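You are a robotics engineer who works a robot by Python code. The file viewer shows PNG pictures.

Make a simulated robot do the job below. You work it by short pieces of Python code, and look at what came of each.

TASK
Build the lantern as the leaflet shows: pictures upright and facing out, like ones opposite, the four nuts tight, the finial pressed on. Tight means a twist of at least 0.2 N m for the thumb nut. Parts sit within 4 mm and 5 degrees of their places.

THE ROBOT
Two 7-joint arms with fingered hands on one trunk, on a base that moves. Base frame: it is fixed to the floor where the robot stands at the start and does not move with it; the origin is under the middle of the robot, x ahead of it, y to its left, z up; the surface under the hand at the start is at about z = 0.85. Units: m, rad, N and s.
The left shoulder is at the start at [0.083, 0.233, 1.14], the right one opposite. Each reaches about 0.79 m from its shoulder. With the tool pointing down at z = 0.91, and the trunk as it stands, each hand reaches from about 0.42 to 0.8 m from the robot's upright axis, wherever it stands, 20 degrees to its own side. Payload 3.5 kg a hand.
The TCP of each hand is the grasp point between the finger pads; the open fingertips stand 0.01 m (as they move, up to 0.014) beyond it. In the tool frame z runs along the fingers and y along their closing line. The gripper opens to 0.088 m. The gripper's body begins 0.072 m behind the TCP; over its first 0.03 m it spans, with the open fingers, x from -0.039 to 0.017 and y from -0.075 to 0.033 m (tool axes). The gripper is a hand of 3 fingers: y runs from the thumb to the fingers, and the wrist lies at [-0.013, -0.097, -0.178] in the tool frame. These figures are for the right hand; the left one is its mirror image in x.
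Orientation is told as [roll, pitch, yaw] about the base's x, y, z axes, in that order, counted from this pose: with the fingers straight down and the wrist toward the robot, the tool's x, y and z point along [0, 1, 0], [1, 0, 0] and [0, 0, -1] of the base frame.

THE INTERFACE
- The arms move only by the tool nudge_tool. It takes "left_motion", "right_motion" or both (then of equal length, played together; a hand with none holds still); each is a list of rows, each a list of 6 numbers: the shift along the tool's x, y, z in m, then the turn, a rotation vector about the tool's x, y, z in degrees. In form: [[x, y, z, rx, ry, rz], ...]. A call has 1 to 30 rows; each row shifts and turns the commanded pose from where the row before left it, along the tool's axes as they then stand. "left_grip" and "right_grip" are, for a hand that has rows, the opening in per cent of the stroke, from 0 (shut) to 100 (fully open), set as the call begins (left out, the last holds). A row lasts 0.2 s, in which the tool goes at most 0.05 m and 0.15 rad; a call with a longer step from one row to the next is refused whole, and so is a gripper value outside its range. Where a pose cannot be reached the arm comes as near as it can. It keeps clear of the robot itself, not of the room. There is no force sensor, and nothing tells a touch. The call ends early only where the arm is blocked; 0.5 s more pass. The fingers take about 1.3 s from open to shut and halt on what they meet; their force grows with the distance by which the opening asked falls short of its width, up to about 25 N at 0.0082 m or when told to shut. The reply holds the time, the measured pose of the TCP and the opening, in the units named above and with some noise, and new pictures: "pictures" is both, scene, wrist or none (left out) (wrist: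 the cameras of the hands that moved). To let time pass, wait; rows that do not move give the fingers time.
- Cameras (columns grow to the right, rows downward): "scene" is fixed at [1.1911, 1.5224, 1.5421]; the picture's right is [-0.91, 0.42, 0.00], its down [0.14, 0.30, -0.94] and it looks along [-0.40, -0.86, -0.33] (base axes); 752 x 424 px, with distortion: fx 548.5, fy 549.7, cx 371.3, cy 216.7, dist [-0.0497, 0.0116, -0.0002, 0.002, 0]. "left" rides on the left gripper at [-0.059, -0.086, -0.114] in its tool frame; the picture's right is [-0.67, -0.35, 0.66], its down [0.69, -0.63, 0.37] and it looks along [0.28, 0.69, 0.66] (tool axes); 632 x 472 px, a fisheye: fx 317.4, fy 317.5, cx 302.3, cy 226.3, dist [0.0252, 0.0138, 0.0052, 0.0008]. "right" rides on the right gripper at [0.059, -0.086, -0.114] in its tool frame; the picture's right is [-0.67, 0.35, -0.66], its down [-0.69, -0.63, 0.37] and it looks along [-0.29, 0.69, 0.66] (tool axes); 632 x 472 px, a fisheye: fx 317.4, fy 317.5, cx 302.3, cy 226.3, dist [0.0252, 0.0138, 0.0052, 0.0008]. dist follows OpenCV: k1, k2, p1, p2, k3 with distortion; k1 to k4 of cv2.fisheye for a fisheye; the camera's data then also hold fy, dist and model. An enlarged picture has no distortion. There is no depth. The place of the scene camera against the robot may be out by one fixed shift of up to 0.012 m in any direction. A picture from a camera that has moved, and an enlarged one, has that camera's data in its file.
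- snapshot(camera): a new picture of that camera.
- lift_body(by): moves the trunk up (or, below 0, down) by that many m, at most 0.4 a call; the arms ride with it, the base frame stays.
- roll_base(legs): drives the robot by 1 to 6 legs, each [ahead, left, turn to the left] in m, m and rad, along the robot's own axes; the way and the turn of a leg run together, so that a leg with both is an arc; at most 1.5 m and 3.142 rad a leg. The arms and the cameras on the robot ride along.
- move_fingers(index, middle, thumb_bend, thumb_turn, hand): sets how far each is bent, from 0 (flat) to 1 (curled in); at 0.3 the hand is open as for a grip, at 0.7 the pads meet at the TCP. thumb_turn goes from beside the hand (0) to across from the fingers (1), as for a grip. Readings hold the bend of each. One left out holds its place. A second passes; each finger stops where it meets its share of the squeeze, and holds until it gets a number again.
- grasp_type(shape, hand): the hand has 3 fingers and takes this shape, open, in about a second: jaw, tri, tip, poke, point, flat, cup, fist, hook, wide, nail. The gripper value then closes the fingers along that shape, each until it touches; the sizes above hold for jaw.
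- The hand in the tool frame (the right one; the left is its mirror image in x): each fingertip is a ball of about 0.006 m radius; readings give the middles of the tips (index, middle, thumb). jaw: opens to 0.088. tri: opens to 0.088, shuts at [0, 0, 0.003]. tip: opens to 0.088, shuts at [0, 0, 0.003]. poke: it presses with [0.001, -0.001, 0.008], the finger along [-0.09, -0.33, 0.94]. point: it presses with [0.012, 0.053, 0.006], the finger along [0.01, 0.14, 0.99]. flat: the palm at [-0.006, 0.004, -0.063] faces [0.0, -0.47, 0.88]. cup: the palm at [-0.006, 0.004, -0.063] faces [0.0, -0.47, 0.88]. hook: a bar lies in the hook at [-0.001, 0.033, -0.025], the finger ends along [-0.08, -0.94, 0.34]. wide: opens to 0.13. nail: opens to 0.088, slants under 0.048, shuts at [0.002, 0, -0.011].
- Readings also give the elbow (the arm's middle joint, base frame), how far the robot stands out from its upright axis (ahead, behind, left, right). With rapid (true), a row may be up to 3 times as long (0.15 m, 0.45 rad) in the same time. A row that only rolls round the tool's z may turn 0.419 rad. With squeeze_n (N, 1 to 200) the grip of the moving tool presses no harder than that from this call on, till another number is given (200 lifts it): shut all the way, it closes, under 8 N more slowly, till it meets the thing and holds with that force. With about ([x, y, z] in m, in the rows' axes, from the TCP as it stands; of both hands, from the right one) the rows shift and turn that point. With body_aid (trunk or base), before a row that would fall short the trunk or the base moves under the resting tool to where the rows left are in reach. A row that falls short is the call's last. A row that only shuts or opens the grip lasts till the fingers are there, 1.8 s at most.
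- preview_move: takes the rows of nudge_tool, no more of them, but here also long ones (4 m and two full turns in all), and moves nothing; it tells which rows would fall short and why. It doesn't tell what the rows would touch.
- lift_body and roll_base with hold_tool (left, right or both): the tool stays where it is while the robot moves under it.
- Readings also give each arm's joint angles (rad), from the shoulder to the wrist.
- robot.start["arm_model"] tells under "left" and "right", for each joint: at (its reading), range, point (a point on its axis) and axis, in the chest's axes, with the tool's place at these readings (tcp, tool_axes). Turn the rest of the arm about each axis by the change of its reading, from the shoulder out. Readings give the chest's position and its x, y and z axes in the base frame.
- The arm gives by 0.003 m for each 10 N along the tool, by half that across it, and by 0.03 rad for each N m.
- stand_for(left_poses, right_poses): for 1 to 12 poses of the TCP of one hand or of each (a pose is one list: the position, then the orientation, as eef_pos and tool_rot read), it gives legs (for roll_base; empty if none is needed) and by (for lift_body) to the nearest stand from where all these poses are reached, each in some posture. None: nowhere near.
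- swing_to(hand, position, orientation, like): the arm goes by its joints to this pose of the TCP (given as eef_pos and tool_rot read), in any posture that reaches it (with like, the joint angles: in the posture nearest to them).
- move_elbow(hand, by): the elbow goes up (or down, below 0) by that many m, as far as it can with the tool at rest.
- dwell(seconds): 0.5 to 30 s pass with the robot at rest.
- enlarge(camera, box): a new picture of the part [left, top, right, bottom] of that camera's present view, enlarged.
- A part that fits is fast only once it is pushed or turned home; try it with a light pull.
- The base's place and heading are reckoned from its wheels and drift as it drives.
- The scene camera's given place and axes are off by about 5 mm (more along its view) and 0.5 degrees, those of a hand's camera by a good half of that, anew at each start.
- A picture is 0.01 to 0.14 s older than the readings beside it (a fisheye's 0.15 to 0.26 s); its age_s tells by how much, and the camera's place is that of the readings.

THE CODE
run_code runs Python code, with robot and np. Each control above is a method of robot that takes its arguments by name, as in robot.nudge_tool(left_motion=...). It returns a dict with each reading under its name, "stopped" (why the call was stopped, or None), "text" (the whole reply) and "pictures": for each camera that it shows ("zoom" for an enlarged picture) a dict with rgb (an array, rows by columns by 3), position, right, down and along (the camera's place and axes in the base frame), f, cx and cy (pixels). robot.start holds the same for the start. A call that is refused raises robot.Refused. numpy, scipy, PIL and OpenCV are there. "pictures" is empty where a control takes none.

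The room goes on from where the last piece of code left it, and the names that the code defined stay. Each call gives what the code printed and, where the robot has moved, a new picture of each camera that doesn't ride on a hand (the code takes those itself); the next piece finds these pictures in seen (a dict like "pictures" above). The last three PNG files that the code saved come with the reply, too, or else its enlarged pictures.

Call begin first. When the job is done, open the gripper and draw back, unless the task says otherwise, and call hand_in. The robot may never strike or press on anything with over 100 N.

Request:
begin()

```text
The code runs in /workdir/runs/start0.
t: 0.0
left_eef_pos: [0.5128, 0.0835, 1.1271]
left_tool_rot: [0.0, 0.002, 0.002]
left_grip_width: 0.0877
left_shape: jaw
left_bend: [0.3, 0.3, 0.3, 0.97]
left_fingertips: [[-0.0053, 0.0493, 0.002], [0.0095, 0.0503, 0.0035], [0.0002, -0.0501, 0.0014]]
left_joint angles: [1.855, 0.953, -1.044, 1.876, 1.986, -2.051, 1.984]
left_elbow: [0.342, 0.3633, 1.227]
right_eef_pos: [0.3716, -0.2845, 1.2053]
right_tool_rot: [0.002, 0.0, -0.002]
right_grip_width: 0.0875
right_shape: jaw
right_bend: [0.3, 0.3, 0.3, 0.97]
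right_fingertips: [[0.0055, 0.0488, 0.0033], [-0.01, 0.0497, 0.0039], [0.0001, -0.0501, 0.0008]]
right_joint angles: [0.709, 2.382, 0.068, 2.133, 2.548, -1.354, 1.082]
right_elbow: [0.0346, -0.4481, 1.3335]
trunk travel left (down, up): [-0.203, 0.252]
robot x, y, heading: [-0.0001, -0.0026, -0.001]
stands out: [0.577, 0.23, 0.426, 0.528]
chest position: [0.0231, -0.0005, 1.1265]
chest axes: [[0.9855, 0.0001, -0.1697], [0.0, 1.0, 0.0006], [0.1697, -0.0006, 0.9855]]
at 0 s; pictures: scene
```

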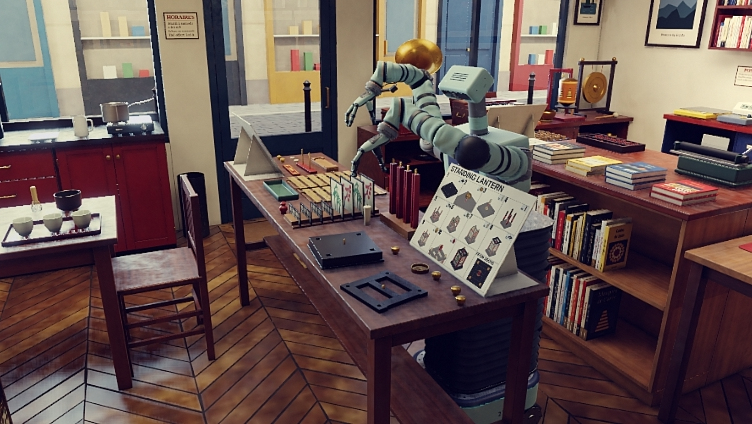

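```python
import os
from PIL import Image
print(robot.start.keys())
print(robot.start['arm_model'])
r=robot.enlarge(camera='scene',box=[405,160,540,300])
Image.fromarray(r['pictures']['zoom']['rgb']).save('a.png')
print(r['text'])
r=robot.enlarge(camera='scene',box=[260,140,430,260])
Image.fromarray(r['pictures']['zoom']['rgb']).save('b.png')
r=robot.enlarge(camera='scene',box=[295,215,485,325])
Image.fromarray(r['pictures']['zoom']['rgb']).save('c.png')
print(r['pictures']['zoom'].keys(), r['pictures']['zoom']['rgb'].shape)
```

```text
dict_keys(['stopped', 'text', 't', 'left_eef_pos', 'left_tool_rot', 'left_grip_width', 'left_shape', 'left_bend', 'left_fingertips', 'left_joint angles', 'left_elbow', 'right_eef_pos', 'right_tool_rot', 'right_grip_width', 'right_shape', 'right_bend', 'right_fingertips', 'right_joint angles', 'right_elbow', 'trunk travel left (down, up)', 'robot x, y, heading', 'stands out', 'chest position', 'chest axes', 'pictures', 'arm_model'])
{'left': {'at': [1.85581, 0.95312, -1.04371, 1.87571, 1.98601, -2.04989, 1.98426], 'range': [[-1.15192, 2.96706], [-0.40143, 2.56563], [-2.56563, 2.56563], [0.03491, 2.51327], [-2.86234, 2.86234], [-2.86234, 2.86234], [-3.00197, 3.00197]], 'point': [[0.0369, 0.1737, 0.0007], [0.0559, 0.2336, 0.0251], [0.1247, 0.2801, 0.0607], [0.2955, 0.3643, 0.1555], [0.3303, 0.2836, 0.194], [0.3529, 0.0974, 0.2453], [0.393, 0.0974, 0.2077]], 'axis': [[0.0007, -0.9555, -0.2949], [-0.2836, -0.283, 0.9162], [-0.7611, -0.5148, -0.3946], [0.5385, -0.1625, -0.8268], [-0.1163, 0.9575, -0.2639], [-0.9076, 0.3469, -0.2367], [-0.7295, 0.0001, 0.684]], 'slides': [False, False, False, False, False, False, False], 'tcp': [0.4788, 0.0847, 0.0867], 'tool_axes': [[-0.0009, 1.0, -0.0011], [0.9853, 0.001, 0.171], [0.171, -0.0009, -0.9853]]},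 'right': {'at': [0.70895, 2.3822, 0.06754, 2.13262, 2.54783, -1.35385, 1.08193], 'range': [[-1.15192, 2.96706], [-0.40143, 2.56563], [-2.56563, 2.56563], [0.03491, 2.51327], [-2.86234, 2.86234], [-2.86234, 2.86234], [-3.00197, 3.00197]], 'point': [[0.0368, -0.1723, 0.0009], [0.0498, -0.2383, 0.0056], [0.0208, -0.3036, 0.0609], [-0.026, -0.4491, 0.2089], [0.0483, -0.4096, 0.2548], [0.1995, -0.2957, 0.2992], [0.2397, -0.2957, 0.2616]], 'axis': [[-0.0009, -0.9552, 0.2961], [-0.7574, -0.1927, -0.6239], [-0.3203, -0.7229, 0.6122], [-0.6189, 0.649, 0.4425], [0.7776, 0.5858, 0.2284], [0.8869, -0.408, 0.2167], [0.7305, -0.0008, -0.6829]], 'slides': [False, False, False, False, False, False, False], 'tcp': [0.3256, -0.2831, 0.1407], 'tool_axes': [[0.0014, 1.0, 0.0004], [0.985, -0.0014, 0.1724], [0.1724, 0.0001, -0.985]]}}
3.00 times; it has an f, cx and cy of its own
dict_keys(['position', 'right', 'down', 'along', 'f', 'cx', 'cy', 'age_s', 'rgb']) (421, 752, 3)
at 0 s; pictures: a.png, b.png, c.png
```

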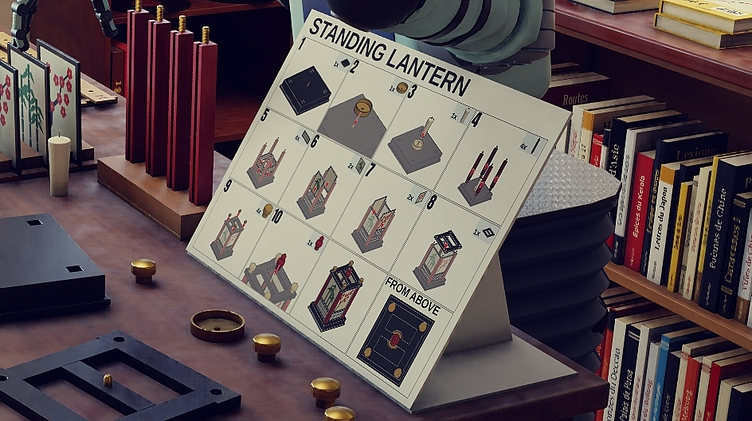

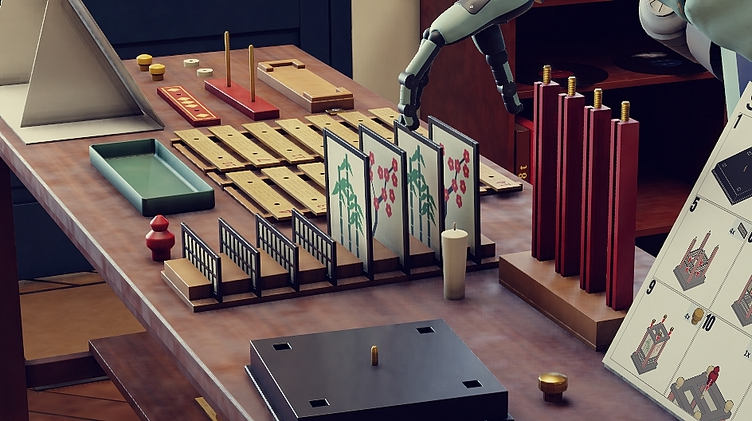

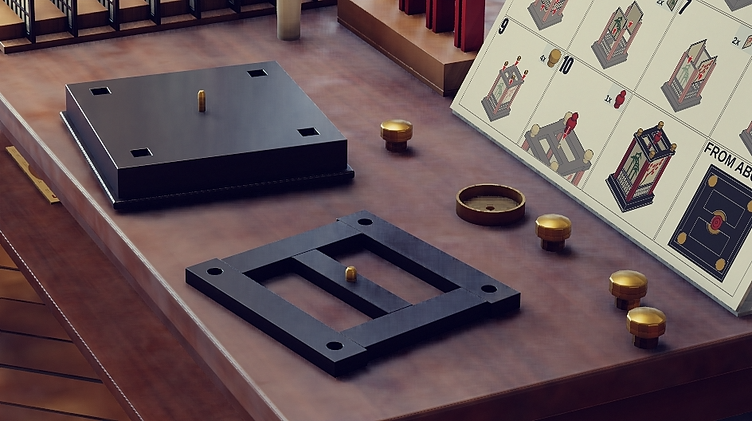

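```python
def zoom(cam,box,name):
    r=robot.enlarge(camera=cam,box=[int(round(b)) for b in box])
    p=r['pictures']['zoom']
    Image.fromarray(p['rgb']).save(name)
    return p
zoom('scene',[420,170,490,220],'a.png')
zoom('scene',[460,180,530,240],'b.png')
zoom('scene',[410,205,490,265],'c.png')
```

```text
at 0 s; pictures: a.png, b.png, c.png
```

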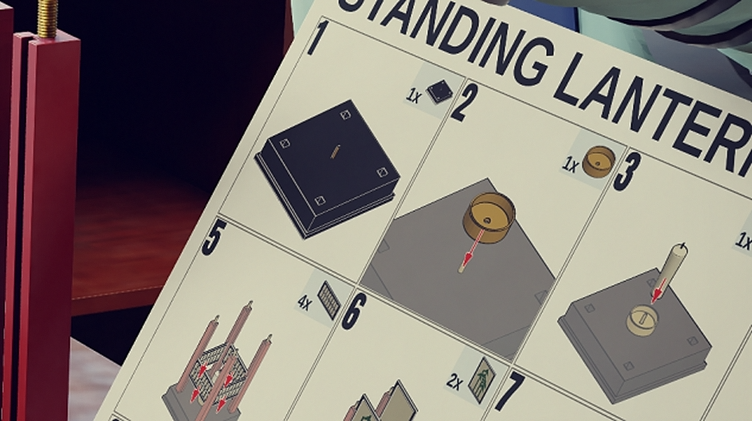

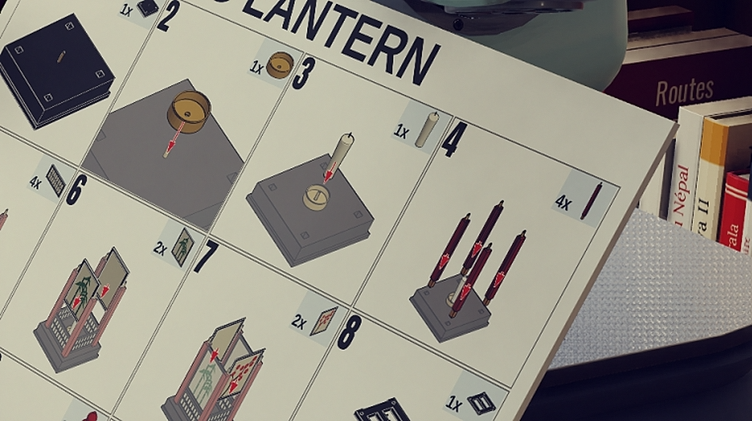

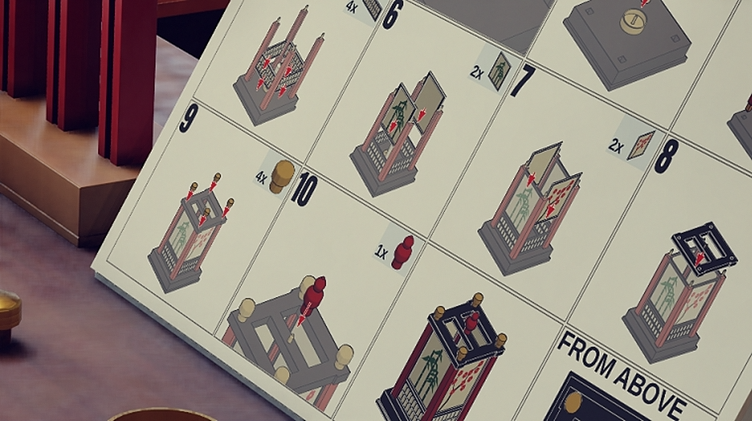

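```python
zoom('scene',[435,230,515,295],'a.png')
for c,n in (('left','b.png'),('right','c.png')):
    r=robot.snapshot(camera=c); p=r['pictures'][c]; Image.fromarray(p['rgb']).save(n); print({k:v for k,v in p.items() if k!='rgb'})
```

```text
{'position': array([0.428 , 0.0248, 1.2409]), 'right': array([-0.3492, -0.6704, -0.6547]), 'down': array([-0.6312,  0.6847, -0.3644]), 'along': array([ 0.6925,  0.286 , -0.6622]), 'f': 317.4, 'cx': 302.3, 'cy': 226.3, 'fy': 317.5, 'dist': array([0.0252, 0.0138, 0.0052, 0.0008]), 'model': 'fisheye', 'age_s': 0.172}
{'position': array([ 0.2863, -0.2261,  1.3203]), 'right': array([ 0.3479, -0.6702,  0.6556]), 'down': array([-0.6302, -0.6849, -0.3658]), 'along': array([ 0.6942, -0.2858, -0.6606]), 'f': 317.4, 'cx': 302.3, 'cy': 226.3, 'fy': 317.5, 'dist': array([0.0252, 0.0138, 0.0052, 0.0008]), 'model': 'fisheye', 'age_s': 0.215}
at 0 s; pictures: a.png, b.png, c.png
```

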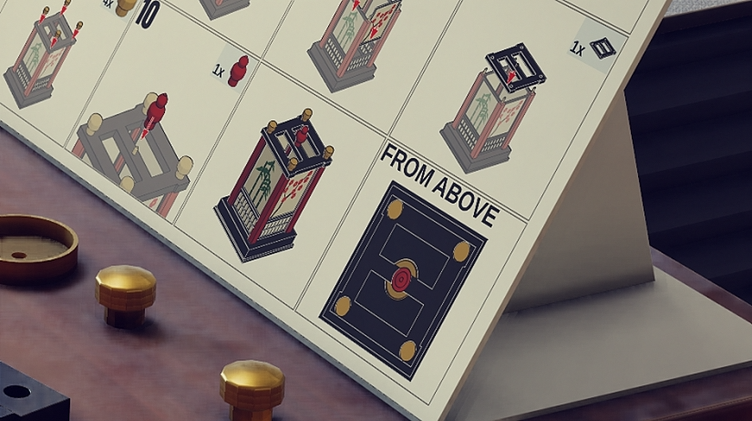

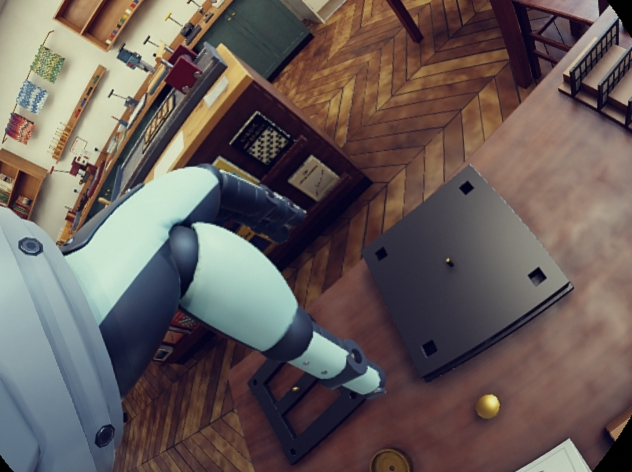

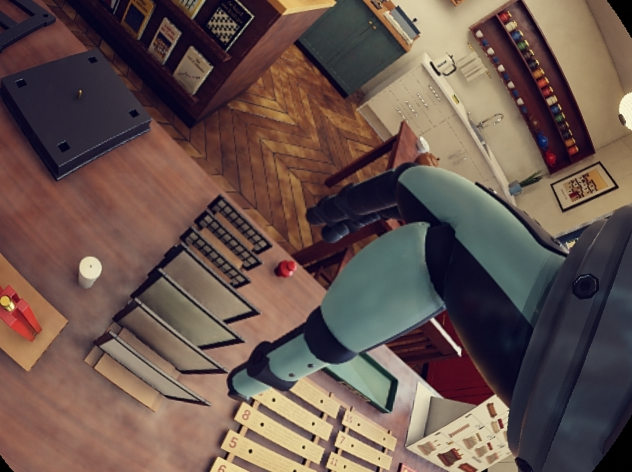

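```python
import time, cv2
from scipy.spatial.transform import Rotation as Ro
np.set_printoptions(precision=4,suppress=True,linewidth=150)
R0=np.array([[0,1,0],[1,0,0],[0,0,-1.]]).T
def rpy2R(r): return Ro.from_euler('xyz',r).as_matrix()@R0
def R2rpy(R): return Ro.from_matrix(R@R0.T).as_euler('xyz')
def ray(p,u,v):
    fy=p.get('fy',p['f'])
    K=np.array([[p['f'],0,p['cx']],[0,fy,p['cy']],[0,0,1.]])
    if 'dist' in p and p.get('model')=='fisheye':
        x,y=(u-p['cx'])/p['f'],(v-p['cy'])/fy
        td=np.hypot(x,y); k=p['dist']; th=td
        for i in range(20):
            f=th*(1+k[0]*th**2+k[1]*th**4+k[2]*th**6+k[3]*th**8)-td
            df=1+3*k[0]*th**2+5*k[1]*th**4+7*k[2]*th**6+9*k[3]*th**8
            th-=f/df
        d=np.array([np.sin(th)*x/max(td,1e-9),np.sin(th)*y/max(td,1e-9),np.cos(th)])
    elif 'dist' in p:
        q=cv2.undistortPoints(np.array([[[u,v]]],float),K,np.array(p['dist'],float))[0,0]; d=np.array([q[0],q[1],1])
    else: d=np.array([(u-p['cx'])/p['f'],(v-p['cy'])/fy,1])
    w=d[0]*np.array(p['right'])+d[1]*np.array(p['down'])+d[2]*np.array(p['along'])
    return np.array(p['position'],float),w/np.linalg.norm(w)
def onz(p,u,v,z):
    o,d=ray(p,u,v); return o+d*(z-o[2])/d[2]
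def proj(p,P):
    P=np.atleast_2d(P)-np.array(p['position'])
    c=P@np.array([p['right'],p['down'],p['along']]).T
    fy=p.get('fy',p['f'])
    if 'dist' in p and p.get('model')=='fisheye':
        r=np.hypot(c[:,0],c[:,1]); th=np.arctan2(r,c[:,2]); k=p['dist']
        td=th*(1+k[0]*th**2+k[1]*th**4+k[2]*th**6+k[3]*th**8)
        x=c[:,0]/np.maximum(r,1e-12)*td; y=c[:,1]/np.maximum(r,1e-12)*td
    else:
        x=c[:,0]/c[:,2]; y=c[:,1]/c[:,2]
        if 'dist' in p:
            k1,k2,p1,p2,k3=p['dist']; r2=x*x+y*y; s=1+k1*r2+k2*r2**2+k3*r2**3
            x,y=x*s+2*p1*x*y+p2*(r2+2*x*x), y*s+p1*(r2+2*y*y)+2*p2*x*y
    return np.stack([x*p['f']+p['cx'],y*fy+p['cy']],1)
def tri(obs):
    A=np.zeros((3,3));b=np.zeros(3);rs=[]
    for p,u,v in obs:
        o,d=ray(p,u,v); M=np.eye(3)-np.outer(d,d); A+=M;b+=M@o; rs.append((o,M))
    X=np.linalg.solve(A,b)
    return X,[round(float(np.linalg.norm(M@(X-o))),4) for o,M in rs]
S=robot.start['pictures']['scene']; print({k:v for k,v in S.items() if k!='rgb'})
for n,(u,v,z) in dict(base_pin=(345,243,.88),cup=(420,269,.855),nut1=(395,252,.85),nut2=(436,277,.85),nut3=(455,293,.85),nut4=(460,303,.85),top=(384,291,.86),candle=(367,223,.85),finial=(283,213,.85),post1=(392,212,.87),post4=(414,227,.87),lat1=(295,222,.86),lat4=(327,219,.86),pan1=(337,217,.86),pan4=(368,213,.86),tc1=(372,333,.85),tc2=(549,289,.85),tc3=(224,163,.85),leaf1=(409,243,.85),leaf2=(483,297,.85)).items():
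    print(n,onz(S,u,v,z))
```

```text
{'position': array([1.1911, 1.5224, 1.5421]), 'right': array([-0.9054,  0.4245,  0.    ]), 'down': array([ 0.139 ,  0.2965, -0.9448]), 'along': array([-0.4011, -0.8555, -0.3275]), 'f': 548.5, 'cx': 371.3, 'cy': 216.7, 'fy': 549.7, 'dist': array([-0.0497,  0.0116, -0.0002,  0.002 ,  0.    ]), 'model': 'radial', 'age_s': 0.1}
base_pin [ 0.5676 -0.0083  0.88  ]
cup [0.4203 0.2228 0.855 ]
nut1 [0.4221 0.0638 0.85  ]
nut2 [0.4004 0.282  0.85  ]
nut3 [0.4067 0.392  0.85  ]
nut4 [0.4267 0.4465 0.85  ]
top [0.587  0.3156 0.86  ]
candle [ 0.3884 -0.2275  0.85  ]
finial [ 0.6395 -0.4733  0.85  ]
post1 [ 0.2728 -0.2493  0.87  ]
post4 [ 0.278  -0.0681  0.87  ]
lat1 [ 0.6367 -0.3251  0.86  ]
lat4 [ 0.5175 -0.3062  0.86  ]
pan1 [ 0.475  -0.3115  0.86  ]
pan4 [ 0.3487 -0.3043  0.86  ]
tc1 [0.7024 0.4838 0.85  ]
tc2 [0.155  0.4847 0.85  ]
tc3 [ 0.6893 -1.4237  0.85  ]
leaf1 [0.3431 0.0143 0.85  ]
leaf2 [0.351  0.4446 0.85  ]
at 0 s; pictures: none, as the robot has not moved
```

```python
def snap(c,name=None):
    p=robot.snapshot(camera=c)['pictures'][c]
    if name: Image.fromarray(p['rgb']).save(name)
    return p
L0=snap('left');R0p=snap('right')
zs=zoom('scene',[300,222,390,272],'a.png')
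zl=zoom('left',[350,150,590,390],'b.png')
zr=zoom('right',[0,30,180,190],'c.png')
print(zl['rgb'].shape,zr['rgb'].shape,{k:v for k,v in zl.items() if k!='rgb'})
```

```text
(632, 632, 3) (632, 632, 3) {'position': array([0.428 , 0.0248, 1.2409]), 'right': array([-0.3492, -0.6704, -0.6547]), 'down': array([-0.6312,  0.6847, -0.3644]), 'along': array([ 0.6925,  0.286 , -0.6622]), 'f': 528.6, 'cx': -80.7, 'cy': 199.9, 'age_s': 0.172}
at 0 s; pictures: a.png, b.png, c.png
```

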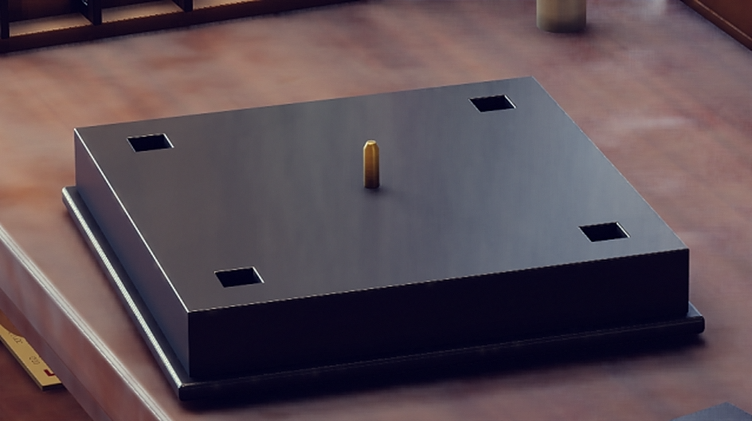

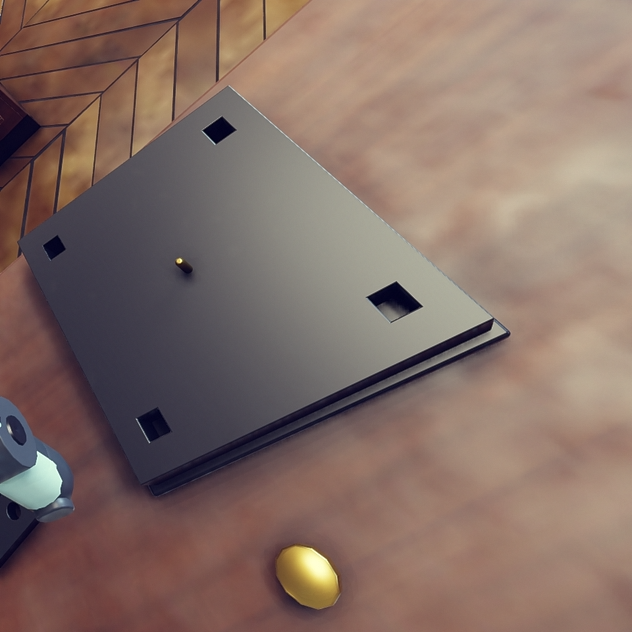

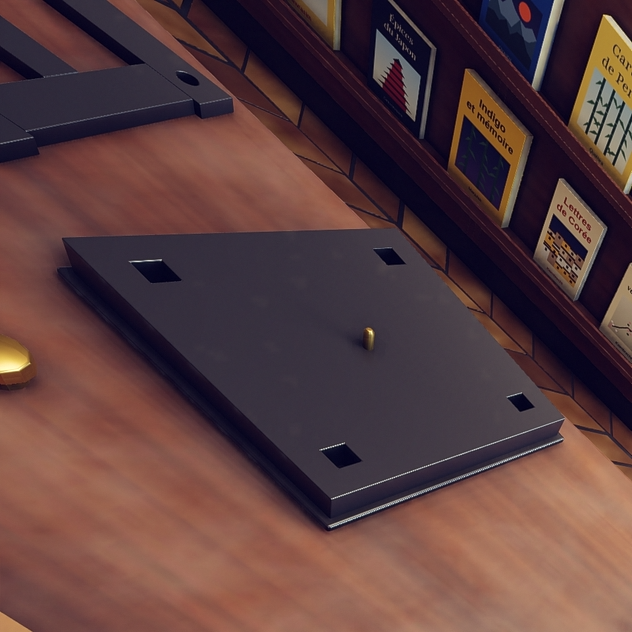

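```python
obs=dict(FR=[(zs,150,142),(zl,219,130),(zr,521,402)],NR=[(zs,492,103),(zl,394,301),(zr,340,455)],FL=[(zs,239,276),(zl,54,247),(zr,388,256)],NL=[(zs,603,232),(zl,154,424),(zr,155,271)],pin=[(zs,371,142),(zl,179,261),(zr,370,330)],
cFR=[(zs,75,128),(zl,229,86),(zr,564,419)],cNR=[(zs,532,76),(zl,494,319),(zr,331,499)],cNL=[(zs,689,249),(zl,141,484),(zr,62,238)])
for k,o in obs.items(): print(k,tri(o),tri(o[1:]))
za=zoom('scene',[375,150,435,240],'a.png')
zb=zoom('scene',[275,165,385,230],'b.png')
zc=zoom('right',[0,180,310,430],'c.png')
```

```text
FR (array([ 0.6392, -0.0413,  0.8911]), [0.0092, 0.0052, 0.0051]) (array([ 0.6307, -0.04  ,  0.8963]), [0.0005, 0.0005])
NR (array([ 0.5003, -0.0251,  0.8922]), [0.0098, 0.0041, 0.006]) (array([ 0.4949, -0.0233,  0.8947]), [0.0009, 0.0009])
FL (array([0.6547, 0.097 , 0.8917]), [0.0095, 0.0041, 0.0066]) (array([0.6433, 0.0946, 0.9005]), [0.0009, 0.0009])
NL (array([0.5162, 0.1122, 0.8924]), [0.0098, 0.0032, 0.0068]) (array([0.5103, 0.1123, 0.8964]), [0.0018, 0.0018])
pin (array([0.5776, 0.0357, 0.9094]), [0.0094, 0.0045, 0.0054]) (array([0.5707, 0.0363, 0.9135]), [0.0002, 0.0002])
cFR (array([ 0.6604, -0.0683,  0.8901]), [0.0096, 0.0052, 0.0053]) (array([ 0.6519, -0.0664,  0.8945]), [0.0004, 0.0004])
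cNR (array([ 0.4732, -0.0464,  0.8919]), [0.0099, 0.0047, 0.0052]) (array([ 0.4687, -0.0442,  0.892 ]), [0.0003, 0.0003])
cNL (array([0.4945, 0.1389, 0.8924]), [0.0092, 0.0029, 0.0064]) (array([0.4896, 0.1395, 0.8949]), [0.0018, 0.0018])
at 0 s; pictures: a.png, b.png, c.png
```

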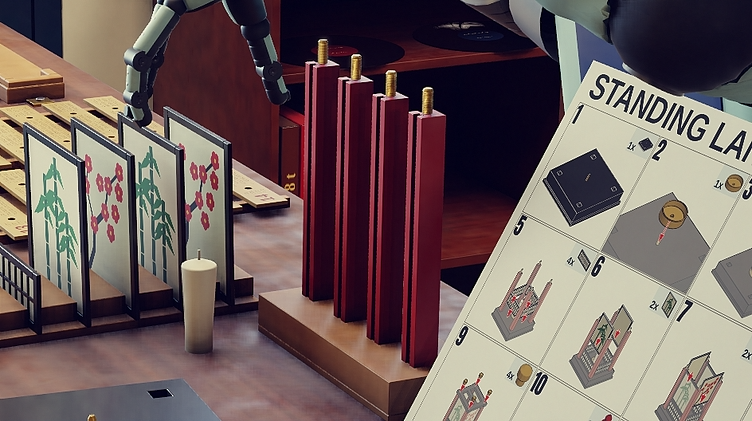

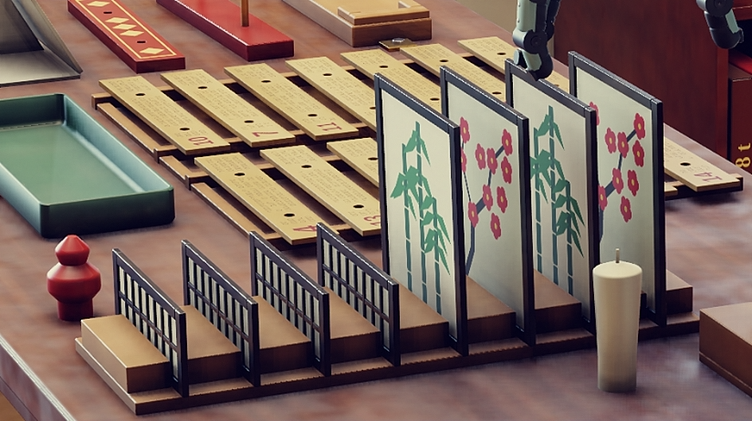

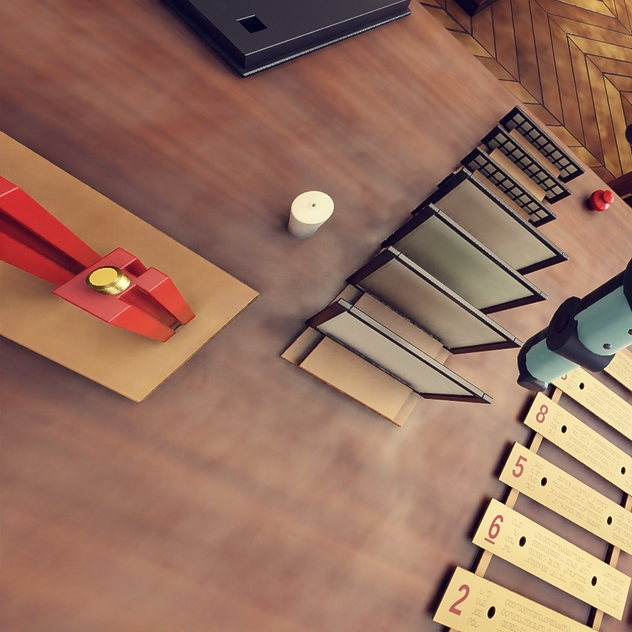

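```python
rs=[robot.dwell(seconds=0.5) for i in range(8)]
print(rs[0]['text'])
for k in ['left_eef_pos','left_tool_rot','right_eef_pos','right_tool_rot','left_joint angles','left_grip_width','chest position','robot x, y, heading']:
    a=np.array([r[k] for r in rs]); print(k,a.mean(0),a.std(0))
print(rs[0]['left_eef_pos'],rs[0]['left_joint angles'])
r=robot.snapshot(camera='left'); print(r.keys(), r['text'])
print([robot.snapshot(camera='left')['pictures']['left']['position'] for i in range(4)])
r=robot.preview_move(left_motion=[[0,0,0.05,0,0,0]]); print(r)
```

```text
t: 0.5
left_eef_pos: [0.5128, 0.0832, 1.127]
left_tool_rot: [0.002, 0.002, 0.002]
left_grip_width: 0.0877
left_shape: jaw
left_bend: [0.3, 0.3, 0.3, 0.97]
left_fingertips: [[-0.0053, 0.0493, 0.002], [0.0095, 0.0503, 0.0035], [0.0002, -0.0501, 0.0014]]
left_joint angles: [1.857, 0.953, -1.045, 1.874, 1.988, -2.051, 1.984]
left_elbow: [0.3415, 0.3638, 1.2274]
right_eef_pos: [0.372, -0.2847, 1.2053]
right_tool_rot: [0.002, 0.002, -0.002]
right_grip_width: 0.0875
right_shape: jaw
right_bend: [0.3, 0.3, 0.3, 0.97]
right_fingertips: [[0.0055, 0.0488, 0.0033], [-0.01, 0.0497, 0.0039], [0.0001, -0.0501, 0.0008]]
right_joint angles: [0.705, 2.382, 0.07, 2.131, 2.55, -1.354, 1.08]
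right_elbow: [0.0351, -0.4507, 1.3345]
trunk travel left (down, up): [-0.203, 0.252]
robot x, y, heading: [-0.0001, -0.0026, -0.001]
stands out: [0.577, 0.23, 0.426, 0.528]
chest position: [0.0231, -0.0005, 1.1265]
chest axes: [[0.9855, 0.0001, -0.1698], [0.0, 1.0, 0.0007], [0.1698, -0.0006, 0.9855]]
left_eef_pos [0.5126 0.0834 1.1272] [0.0001 0.0001 0.0001]
left_tool_rot [0.002 0.002 0.002] [0. 0. 0.]
right_eef_pos [ 0.372  -0.2847  1.2054] [0. 0. 0.]
right_tool_rot [ 0.002  0.002 -0.002] [0. 0. 0.]
left_joint angles [ 1.857  0.953 -1.045  1.874  1.988 -2.051  1.984] [0. 0. 0. 0. 0. 0. 0.]
left_grip_width 0.0877 0.0
chest position [ 0.0231 -0.0005  1.1265] [0. 0. 0.]
robot x, y, heading [-0.0001 -0.0026 -0.001 ] [0. 0. 0.]
[0.5128, 0.0832, 1.127] [1.857, 0.953, -1.045, 1.874, 1.988, -2.051, 1.984]
dict_keys(['stopped', 'text', 'taken', 'pictures']) taken
[array([0.4279, 0.0247, 1.2411]), array([0.4279, 0.0247, 1.2411]), array([0.4279, 0.0247, 1.2411]), array([0.4279, 0.0247, 1.2411])]
{'stopped': None, 'text': 'every row is in reach\nleft fingertips at the last pose, as now bent (base frame): [[0.561, 0.079, 1.076], [0.562, 0.093, 1.075], [0.462, 0.084, 1.077]]', 'every row is in reach': '', 'left fingertips at the last pose, as now bent (base frame)': [[0.561, 0.079, 1.076], [0.562, 0.093, 1.075], [0.462, 0.084, 1.077]], 'pictures': {}}
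at 4 s; pictures: scene
```

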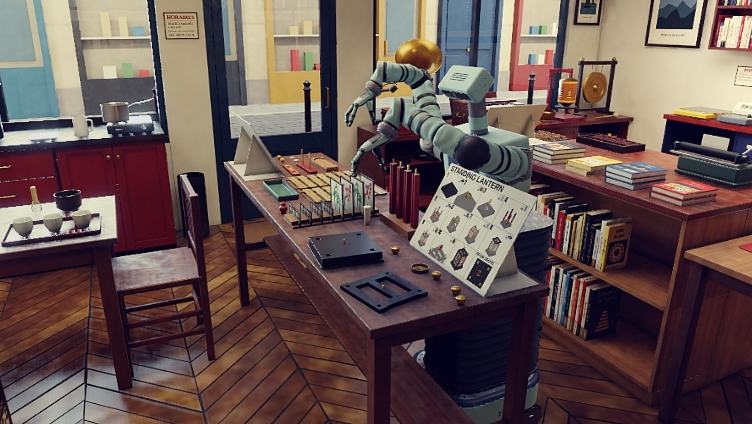

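```python
import pickle
ST={'r':rs[-1]}
def rd(): return ST['r']
def pose(h,r=None):
    r=r or rd(); return np.array(r[h+'_eef_pos']),rpy2R(r[h+'_tool_rot'])
CMD={h:pose(h) for h in('left','right')}
def upd(r):
    if 'left_eef_pos' in r: ST['r']=r
    return r
def resync(h): CMD[h]=pose(h)
def Rz(d): return Ro.from_euler('z',d,degrees=True).as_matrix()
def Rx(d): return Ro.from_euler('x',d,degrees=True).as_matrix()
def Ry(d): return Ro.from_euler('y',d,degrees=True).as_matrix()
def ori(yaw=0,pitch=0,roll=0): return Rz(yaw)@Ry(pitch)@Rx(roll)@R0
def mkrows(p0,Ra,p1,Rb,step=0.03,astep=7,nmin=1):
    rv=Ro.from_matrix(Ra.T@Rb).as_rotvec()
    n=int(max(nmin,np.ceil(np.linalg.norm(p1-p0)/step-1e-6),np.ceil(np.degrees(np.linalg.norm(rv))/astep-1e-6)))
    rows=[];R=Ra
    for i in range(n):
        rows.append([*(R.T@(p1-p0)/n),*np.degrees(rv/n)]); R=R@Ro.from_rotvec(rv/n).as_matrix()
    return [[float(x) for x in r] for r in rows]
def status(h):
    p,R=pose(h); pc,Rc=CMD[h]
    return f"{h} pos {p} rpy {np.degrees(R2rpy(R)).round(1)} err_mm {((p-pc)*1000).round(1)} aerr {np.degrees(Ro.from_matrix(R@Rc.T).as_rotvec()).round(1)} w {rd()[h+'_grip_width']}"
def go(h,p=None,R=None,d=None,step=0.03,astep=7,grip=None,v=True,nmin=1,**kw):
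    p0,Ra=CMD[h]
    p1=np.array(p,float) if p is not None else p0.copy()
    if d is not None: p1=p1+np.array(d,float)
    Rb=Ra if R is None else R
    rows=mkrows(p0,Ra,p1,Rb,step,astep,nmin)
    ok=True
    for i in range(0,len(rows),30):
        a={h+'_motion':rows[i:i+30]}
        if grip is not None and i==0: a[h+'_grip']=float(grip)
        r=upd(robot.nudge_tool(**a,**kw))
        if r['stopped']:
            print('STOPPED',r['stopped']); ok=False; break
    if ok: CMD[h]=(p1,Rb)
    else: resync(h)
    if v or not ok: print(status(h))
    return ok
def grip(h,g,n=None,rows=1):
    a={h+'_motion':[[0]*6]*rows,h+'_grip':float(g)}
    if n: a['squeeze_n']=n
    r=upd(robot.nudge_tool(**a)); print(status(h),r[h+'_bend']); return r
def prev(h,p,R):
    p0,Ra=CMD[h]; rows=mkrows(p0,Ra,np.array(p,float),R,0.05,10)
    return robot.preview_move(**{h+'_motion':rows})['text']
AM=robot.start['arm_model']
def chest(r=None):
    r=r or rd(); return np.array(r['chest position']),np.array(r['chest axes']).T
def fk(h,q,ch=None,pts=False):
    m=AM[h]; c,C=ch or chest()
    R=np.eye(3);t=np.zeros(3);J=[];P=[]
    for i in range(7):
        a=np.array(m['axis'][i]);a=a/np.linalg.norm(a);pt=np.array(m['point'][i])
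        J.append((C@(R@a),c+C@(R@pt+t)))
        Ri=Ro.from_rotvec(a*(q[i]-m['at'][i])).as_matrix()
        t=t+R@(pt-Ri@pt);R=R@Ri
    p=c+C@(R@np.array(m['tcp'])+t); Rt=C@R@np.array(m['tool_axes']).T
    return (p,Rt,J) if pts else (p,Rt)
for h in ('left','right'): print(fk(h,rd()[h+'_joint angles']),pose(h))
print(robot.stand_for(right_poses=[[0.28,-0.2,1.03,0,0,0],[0.57,0.03,1.05,0,0,0]]))
```

```text
(array([0.5098, 0.0844, 1.1308]), array([[-0.0019,  1.    , -0.    ],
       [ 1.    ,  0.0018,  0.0009],
       [ 0.0009, -0.    , -1.    ]])) (array([0.5126, 0.0834, 1.1272]), array([[-0.002,  1.   , -0.002],
       [ 1.   ,  0.002,  0.002],
       [ 0.002, -0.002, -1.   ]]))
(array([ 0.3681, -0.2835,  1.2102]), array([[-0.0004,  1.    ,  0.0035],
       [ 1.    ,  0.0004, -0.    ],
       [ 0.    ,  0.0035, -1.    ]])) (array([ 0.372 , -0.2847,  1.2054]), array([[ 0.002,  1.   , -0.002],
       [ 1.   , -0.002,  0.002],
       [ 0.002, -0.002, -1.   ]]))
{'stopped': None, 'text': 'legs: [[0.0, 0.15, 0.0]]\nby: -0.1', 'legs': [[0.0, 0.15, 0.0]], 'by': -0.1, 'pictures': {}}
at 4 s; pictures: scene
```

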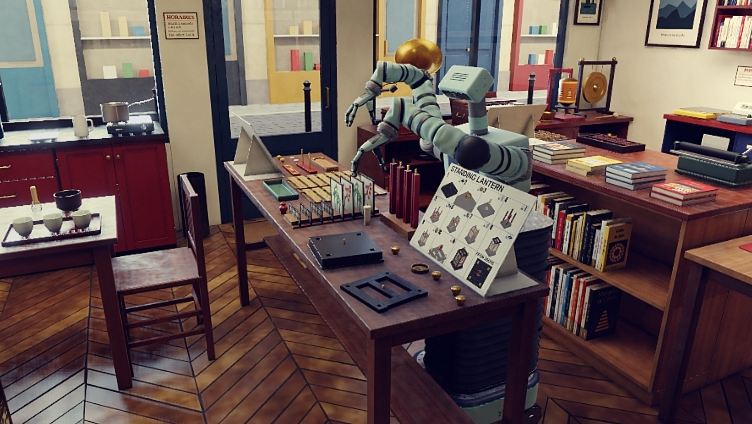

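```python
from scipy.optimize import least_squares
def ik(h,p,R,q0=None,ch=None,tries=6,margin=0.03):
    rg=np.array(AM[h]['range']); lo,hi=rg[:,0]+margin,rg[:,1]-margin
    ch=ch or chest(); out=[]
    rng=np.random.default_rng(0)
    for t in range(tries):
        qs=np.clip(np.array(q0 if (q0 is not None) else rd()[h+'_joint angles']),lo+1e-3,hi-1e-3) if t==0 else rng.uniform(lo,hi)
        def f(q):
            a,b=fk(h,q,ch); return np.r_[(a-p)*5,Ro.from_matrix(b@R.T).as_rotvec()]
        s=least_squares(f,qs,bounds=(lo,hi),max_nfev=40)
        if s.cost<1e-5: out.append(s.x)
    return out
t0=time.time()
for h,p in [('right',[0.57,0.035,1.1]),('left',[0.57,0.035,1.1]),('right',[0.28,-0.16,1.05])]:
    for yaw in range(-180,181,45):
        p0,Ra=CMD[h]
        rows=mkrows(p0,Ra,np.array(p),Ra,0.05,10)+[[0,0,0,0,0,-yaw/12]]*12
        print(h,p,yaw,robot.preview_move(**{h+'_motion':rows})['text'].split('fingertips')[0][:330].replace('\n',' | '))
print(time.time()-t0)
```

```text
right [0.57, 0.035, 1.1] -180 right hand would fall short: row 4, 5, 6, 7, 8, 9, 10, 11, 12, 13, 14, 15, 16, 17, 18, 19, 20 (row 4: joint 2 at its end (1 is at the shoulder); short by 0.012 m and 0.0 rad; no clear posture reaches the last pose from here; it does with the base 0.141 m ahead and 0.141 to the left; with body_aid the robot looks for a place from
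right [0.57, 0.035, 1.1] -135 right hand would fall short: row 4, 5, 6, 7, 8, 9, 10, 11, 12, 13, 14, 15, 16, 17, 18, 19, 20 (row 4: joint 2 at its end (1 is at the shoulder); short by 0.012 m and 0.0 rad; no clear posture reaches the last pose from here; it does with the base 0.141 m ahead and 0.141 to the left; with body_aid the robot looks for a place from
right [0.57, 0.035, 1.1] -90 right hand would fall short: row 4, 5, 6, 7, 8, 9, 10, 11, 12, 13, 14, 15, 16, 17, 18, 19, 20 (row 4: joint 2 at its end (1 is at the shoulder); short by 0.012 m and 0.0 rad; no clear posture reaches the last pose from here; it does with the base 0.071 m ahead and 0.071 to the left and the trunk moved by 0.15; with body_aid the 
right [0.57, 0.035, 1.1] -45 right hand would fall short: row 4, 5, 6, 7, 8, 9, 10, 11, 12, 13, 14, 15, 16, 17, 18, 19, 20 (row 4: joint 2 at its end (1 is at the shoulder); short by 0.012 m and 0.0 rad; the last pose is in reach with the trunk moved by -0.1 m; with body_aid the robot looks for a place from which the rows are in reach) | right 
right [0.57, 0.035, 1.1] 0 right hand would fall short: row 4, 5, 6, 7, 8 (row 4: joint 2 at its end (1 is at the shoulder); short by 0.012 m and 0.0 rad; another posture of the arm reaches the last pose; with body_aid the robot looks for a place from which the rows are in reach) | right 
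right [0.57, 0.035, 1.1] 45 right hand would fall short: row 4, 5, 6, 7, 8 (row 4: joint 2 at its end (1 is at the shoulder); short by 0.012 m and 0.0 rad; another posture of the arm reaches the last pose; with body_aid the robot looks for a place from which the rows are in reach) | right 
right [0.57, 0.035, 1.1] 90 right hand would fall short: row 4, 5, 6, 7, 8, 20 (row 4: joint 2 at its end (1 is at the shoulder); short by 0.012 m and 0.0 rad; another posture of the arm reaches the last pose; with body_aid the robot looks for a place from which the rows are in reach) | right 
right [0.57, 0.035, 1.1] 135 right hand would fall short: row 4, 5, 6, 7, 8, 9, 10, 11, 12, 13, 14, 15, 16, 17, 18, 19, 20 (row 4: joint 2 at its end (1 is at the shoulder); short by 0.012 m and 0.0 rad; no clear posture reaches the last pose from here; it does with the base 0.1 m ahead and 0.0 to the left; it does with the tool turned by [0.367, -0.367, 0.
right [0.57, 0.035, 1.1] 180 right hand would fall short: row 4, 5, 6, 7, 8, 9, 10, 11, 12, 13, 14, 15, 16, 17, 18, 19, 20 (row 4: joint 2 at its end (1 is at the shoulder); short by 0.012 m and 0.0 rad; no clear posture reaches the last pose from here; it does with the base 0.141 m ahead and 0.141 to the left; with body_aid the robot looks for a place from
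left [0.57, 0.035, 1.1] -180 left hand would fall short: row 11, 12, 13, 14 (row 11: joint 6 at its end (1 is at the shoulder); short by 0.002 m and 0.07 rad; no clear posture reaches the last pose from here; it does with the base 0.1 m ahead and 0.0 to the left; with body_aid the robot looks for a place from which the rows are in reach) | left 
left [0.57, 0.035, 1.1] -135 left hand would fall short: row 14 (row 14: the arm is stretched; short by 0.001 m and 0.07 rad; the last pose is in reach with the trunk moved by -0.05 m; with body_aid the robot looks for a place from which the rows are in reach) | left 
left [0.57, 0.035, 1.1] -90 every row is in reach | left 
left [0.57, 0.035, 1.1] -45 every row is in reach | left 
left [0.57, 0.035, 1.1] 0 every row is in reach | left 
left [0.57, 0.035, 1.1] 45 every row is in reach | left 
left [0.57, 0.035, 1.1] 90 left hand would fall short: row 14 (row 14: joint 5, 7 at its end (1 is at the shoulder); short by 0.001 m and 0.122 rad; no clear posture reaches the last pose from here; it does with the base 0.1 m ahead and 0.0 to the left; it does with the tool turned by [0.0, -0.262, 0.0] rad about the base axes; with body_aid the robot loo
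left [0.57, 0.035, 1.1] 135 left hand would fall short: row 10, 11, 12, 13, 14 (row 10: joint 5, 7 at its end (1 is at the shoulder); short by 0.001 m and 0.175 rad; no clear posture reaches the last pose from here; it does with the base 0.1 m ahead and 0.0 to the left; it does with the tool turned by [-0.367, -0.367, 0.0] rad about the base axes; with bod
left [0.57, 0.035, 1.1] 180 left hand would fall short: row 8, 9, 10, 11, 12, 13, 14 (row 8: joint 5, 7 at its end (1 is at the shoulder); short by 0.002 m and 0.175 rad; no clear posture reaches the last pose from here; it does with the base 0.1 m ahead and 0.0 to the left; with body_aid the robot looks for a place from which the rows are in reach) | left 
right [0.28, -0.16, 1.05] -180 right hand would fall short: row 3, 4, 5, 6, 7, 8, 9, 10, 11, 12, 13, 14, 15, 16, 17 (row 3: joint 4 at its end (1 is at the shoulder); short by 0.007 m and 0.0 rad; another posture of the arm reaches the last pose; with body_aid the robot looks for a place from which the rows are in reach) | right 
right [0.28, -0.16, 1.05] -135 right hand would fall short: row 3, 4, 5, 6, 7, 8, 9, 10, 11, 12, 13, 14, 15, 16, 17 (row 3: joint 4 at its end (1 is at the shoulder); short by 0.007 m and 0.0 rad; another posture of the arm reaches the last pose; with body_aid the robot looks for a place from which the rows are in reach) | right 
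right [0.28, -0.16, 1.05] -90 right hand would fall short: row 3, 4, 5, 14, 15, 16, 17 (row 3: joint 4 at its end (1 is at the shoulder); short by 0.007 m and 0.0 rad; another posture of the arm reaches the last pose; with body_aid the robot looks for a place from which the rows are in reach) | right 
right [0.28, -0.16, 1.05] -45 right hand would fall short: row 3, 4, 5 (row 3: joint 4 at its end (1 is at the shoulder); short by 0.007 m and 0.0 rad; the last pose is in reach with the trunk moved by 0.2 m; with body_aid the robot looks for a place from which the rows are in reach) | right 
right [0.28, -0.16, 1.05] 0 right hand would fall short: row 3, 4, 5 (row 3: joint 4 at its end (1 is at the shoulder); short by 0.007 m and 0.0 rad; the last pose is in reach with the trunk moved by -0.1 m; with body_aid the robot looks for a place from which the rows are in reach) | right 
right [0.28, -0.16, 1.05] 45 right hand would fall short: row 3, 4, 5 (row 3: joint 4 at its end (1 is at the shoulder); short by 0.007 m and 0.0 rad; the last pose is in reach with the trunk moved by -0.1 m; with body_aid the robot looks for a place from which the rows are in reach) | right 
right [0.28, -0.16, 1.05] 90 right hand would fall short: row 3, 4, 5 (row 3: joint 4 at its end (1 is at the shoulder); short by 0.007 m and 0.0 rad; another posture of the arm reaches the last pose; with body_aid the robot looks for a place from which the rows are in reach) | right 
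right [0.28, -0.16, 1.05] 135 right hand would fall short: row 3, 4, 5, 6, 7, 8, 9, 10, 11, 12, 16, 17 (row 3: joint 4 at its end (1 is at the shoulder); short by 0.007 m and 0.0 rad; another posture of the arm reaches the last pose; with body_aid the robot looks for a place from which the rows are in reach) | right 
right [0.28, -0.16, 1.05] 180 right hand would fall short: row 3, 4, 5, 6, 7, 8, 9, 10, 11, 13, 14, 15, 16, 17 (row 3: joint 4 at its end (1 is at the shoulder); short by 0.007 m and 0.0 rad; another posture of the arm reaches the last pose; with body_aid the robot looks for a place from which the rows are in reach) | right 
14.488617181777954
at 4 s; pictures: scene
```

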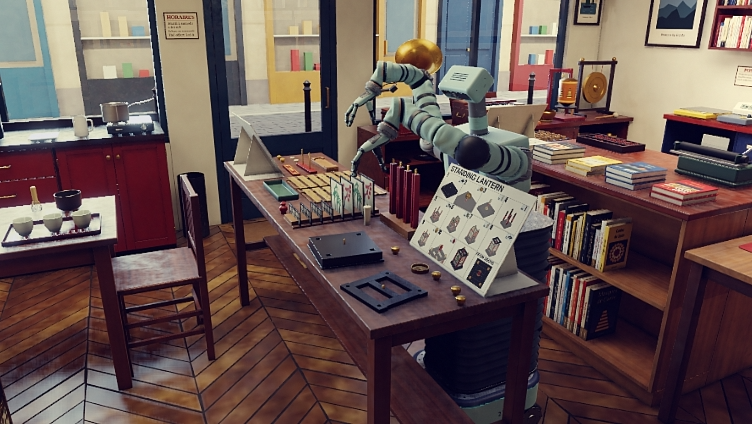

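```python
CAL={'left':[],'right':[]}
def calshot(h,name=None):
    r=upd(robot.dwell(seconds=0.5)); p=snap(h,name); p['pose']=pose(h); CAL[h].append(p); return p
calshot('left');calshot('right')
CH=[(0,chest())]
for i in range(2):
    r=upd(robot.lift_body(by=0.1)); print(r['stopped'],r['chest position'],r['chest axes'],r['trunk travel left (down, up)'],r['left_eef_pos'],r['right_eef_pos'],r['left_joint angles'],r['robot x, y, heading'])
    CH.append((0.1*(i+1),chest())); calshot('left');calshot('right')
resync('left');resync('right')
zoom('scene',[380,200,600,424],'a.png')
```

```text
None [-0.0074, -0.0008, 1.2283] [[0.9979, 0.0, -0.0642], [0.0, 1.0, 0.0006], [0.0642, -0.0006, 0.9979]] [-0.303, 0.152] [0.5141, 0.0829, 1.2246] [0.3715, -0.2855, 1.3039] [1.925, 0.948, -1.339, 1.758, 1.909, -1.712, 1.784] [-0.0001, -0.0026, -0.001]
None [-0.025, -0.0016, 1.3295] [[1.0, 0.0, -0.0097], [0.0, 1.0, 0.0006], [0.0097, -0.0006, 1.0]] [-0.403, 0.052] [0.5137, 0.0829, 1.3255] [0.3715, -0.286, 1.4046] [1.901, 0.913, -1.405, 1.691, 1.89, -1.627, 1.716] [-0.0001, -0.0026, -0.001]
at 11 s; pictures: scene, a.png
```

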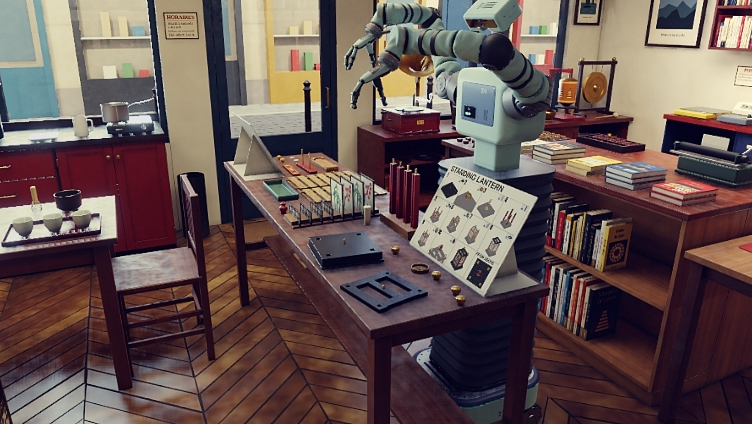

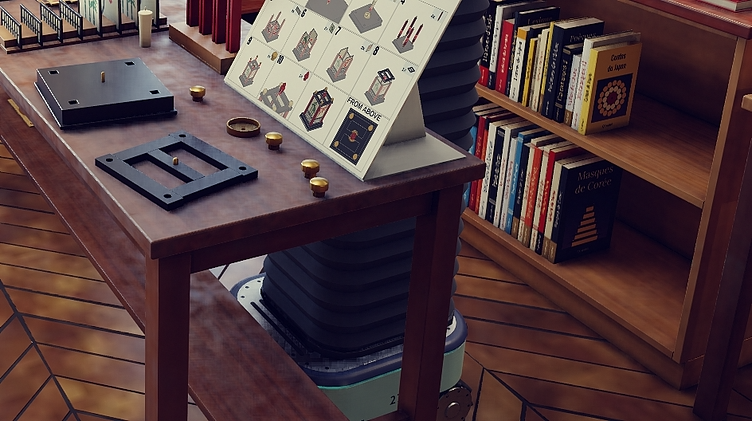

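```python
def rotm(a,th):
    K=np.array([[0,-a[2],a[1]],[a[2],0,-a[0]],[-a[1],a[0],0]])
    return np.eye(3)+np.sin(th)[:,None,None]*K+(1-np.cos(th))[:,None,None]*(K@K)
def fkN(h,Q,ch):
    m=AM[h];c,C=ch;N=len(Q)
    R=np.tile(C,(N,1,1));t=np.tile(c,(N,1));A=[];P=[]
    for i in range(7):
        a=np.array(m['axis'][i]);a=a/np.linalg.norm(a);pt=np.array(m['point'][i])
        A.append(R@a);P.append(R@pt+t)
        Ri=rotm(a,Q[:,i]-m['at'][i]); t=t+np.einsum('nij,nj->ni',R,pt-Ri@pt);R=R@Ri
    return R@np.array(m['tcp'])+t,R@np.array(m['tool_axes']).T,np.stack(A,1),np.stack(P,1)
def ikN(h,Pt,Rt,Q,ch,it=60,margin=0.06):
    rg=np.array(AM[h]['range']); lo,hi=rg[:,0]+margin,rg[:,1]-margin
    Q=np.clip(Q,lo,hi)
    for k in range(it):
        p,R,A,P=fkN(h,Q,ch)
        e=np.c_[(Pt-p)*3,Ro.from_matrix(Rt@R.transpose(0,2,1)).as_rotvec()]
        J=np.concatenate([np.cross(A,p[:,None]-P)*3,A],2).transpose(0,2,1)
        for rep in range(2):
            dq=np.einsum('nij,ni->nj',J,np.linalg.solve(J@J.transpose(0,2,1)+0.003*np.eye(6),e[...,None])[...,0])
            blk=((Q<=lo+1e-6)&(dq<0))|((Q>=hi-1e-6)&(dq>0))
            J=J*(~blk)[:,None,:]
        s=np.minimum(1,0.5/np.maximum(np.abs(dq).max(1),1e-9))
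        Q=np.clip(Q+dq*s[:,None],lo,hi)
    p,R,A,P=fkN(h,Q,ch)
    e=np.c_[(Pt-p)*3,Ro.from_matrix(Rt@R.transpose(0,2,1)).as_rotvec()]
    return Q,np.linalg.norm(e,axis=1),P
def sols(h,p,R,ch=None,n=40,seed=0):
    ch=ch or chest(); rg=np.array(AM[h]['range']); Q=np.random.default_rng(seed).uniform(rg[:,0],rg[:,1],(n,7))
    Q,e,P=ikN(h,np.tile(p,(n,1)),np.tile(R,(n,1,1)),Q,ch)
    return Q[e<0.003],P[e<0.003]
def yawmap(h,p,ch,yaws=range(-180,180,15),n=16,Rf=ori):
    rg=np.array(AM[h]['range']);Y=list(yaws);N=n*len(Y)
    Q=np.random.default_rng(0).uniform(rg[:,0],rg[:,1],(N,7))
    Rt=np.repeat(np.array([Rf(y) for y in Y]),n,0)
    Q,e,P=ikN(h,np.tile(p,(N,1)),Rt,Q,ch)
    ok=(e<0.003)&(P[:,3,2]>1.0)
    return ''.join(('#' if o.any() else '.')+('|' if (y+15)%90==0 else '') for y,o in zip(Y,ok.reshape(-1,n)))
print('yaws -180.. | -90.. | 0.. | 90..')
t0=time.time()
for h,p in [('right',[0.57,0.035,0.93]),('right',[0.57,0.035,1.07]),('right',[0.57,0.035,1.2]),('right',[0.57,-0.2,1.07]),('left',[0.57,0.035,0.93]),('left',[0.57,0.035,1.07]),('left',[0.57,0.035,1.2]),('right',[0.28,-0.16,1.03]),('left',[0.28,-0.16,1.03]),('right',[0.42,-0.3,0.97]),('right',[0.6,-0.3,0.9])]:
    print(h,p,'   '.join(yawmap(h,np.array(p),c) for _,c in CH))
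print(time.time()-t0)
```

```text
yaws -180.. | -90.. | 0.. | 90..
right [0.57, 0.035, 0.93] ......|.#####|######|###...|   ......|...###|######|#.....|   ......|.....#|#####.|......|
right [0.57, 0.035, 1.07] ......|.#####|######|###...|   ......|..####|######|##....|   ......|...###|######|#.....|
right [0.57, 0.035, 1.2] ......|...###|######|#.....|   ......|..####|######|#.....|   ......|...###|######|#.....|
right [0.57, -0.2, 1.07] ...###|######|######|####..|   ...###|######|######|###...|   .....#|######|######|##....|
left [0.57, 0.035, 0.93] ...###|######|######|##....|   .....#|######|######|......|   ......|.#####|####..|......|
left [0.57, 0.035, 1.07] ....##|######|######|##....|   .....#|######|######|#.....|   ......|######|######|......|
left [0.57, 0.035, 1.2] .....#|######|######|......|   .....#|######|######|......|   .....#|######|######|......|
right [0.28, -0.16, 1.03] ######|#.....|......|.#####|   ######|##....|.....#|######|   ######|#####.|....##|######|
left [0.28, -0.16, 1.03] ######|######|##.###|######|   ######|######|######|######|   ######|######|####..|.....#|
right [0.42, -0.3, 0.97] ######|######|######|######|   ######|######|######|######|   ######|######|######|######|
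right [0.6, -0.3, 0.9] ...###|######|######|##....|   .....#|######|######|......|   ......|..####|####..|......|
11.21808671951294
at 11 s; pictures: none, as the robot has not moved
```

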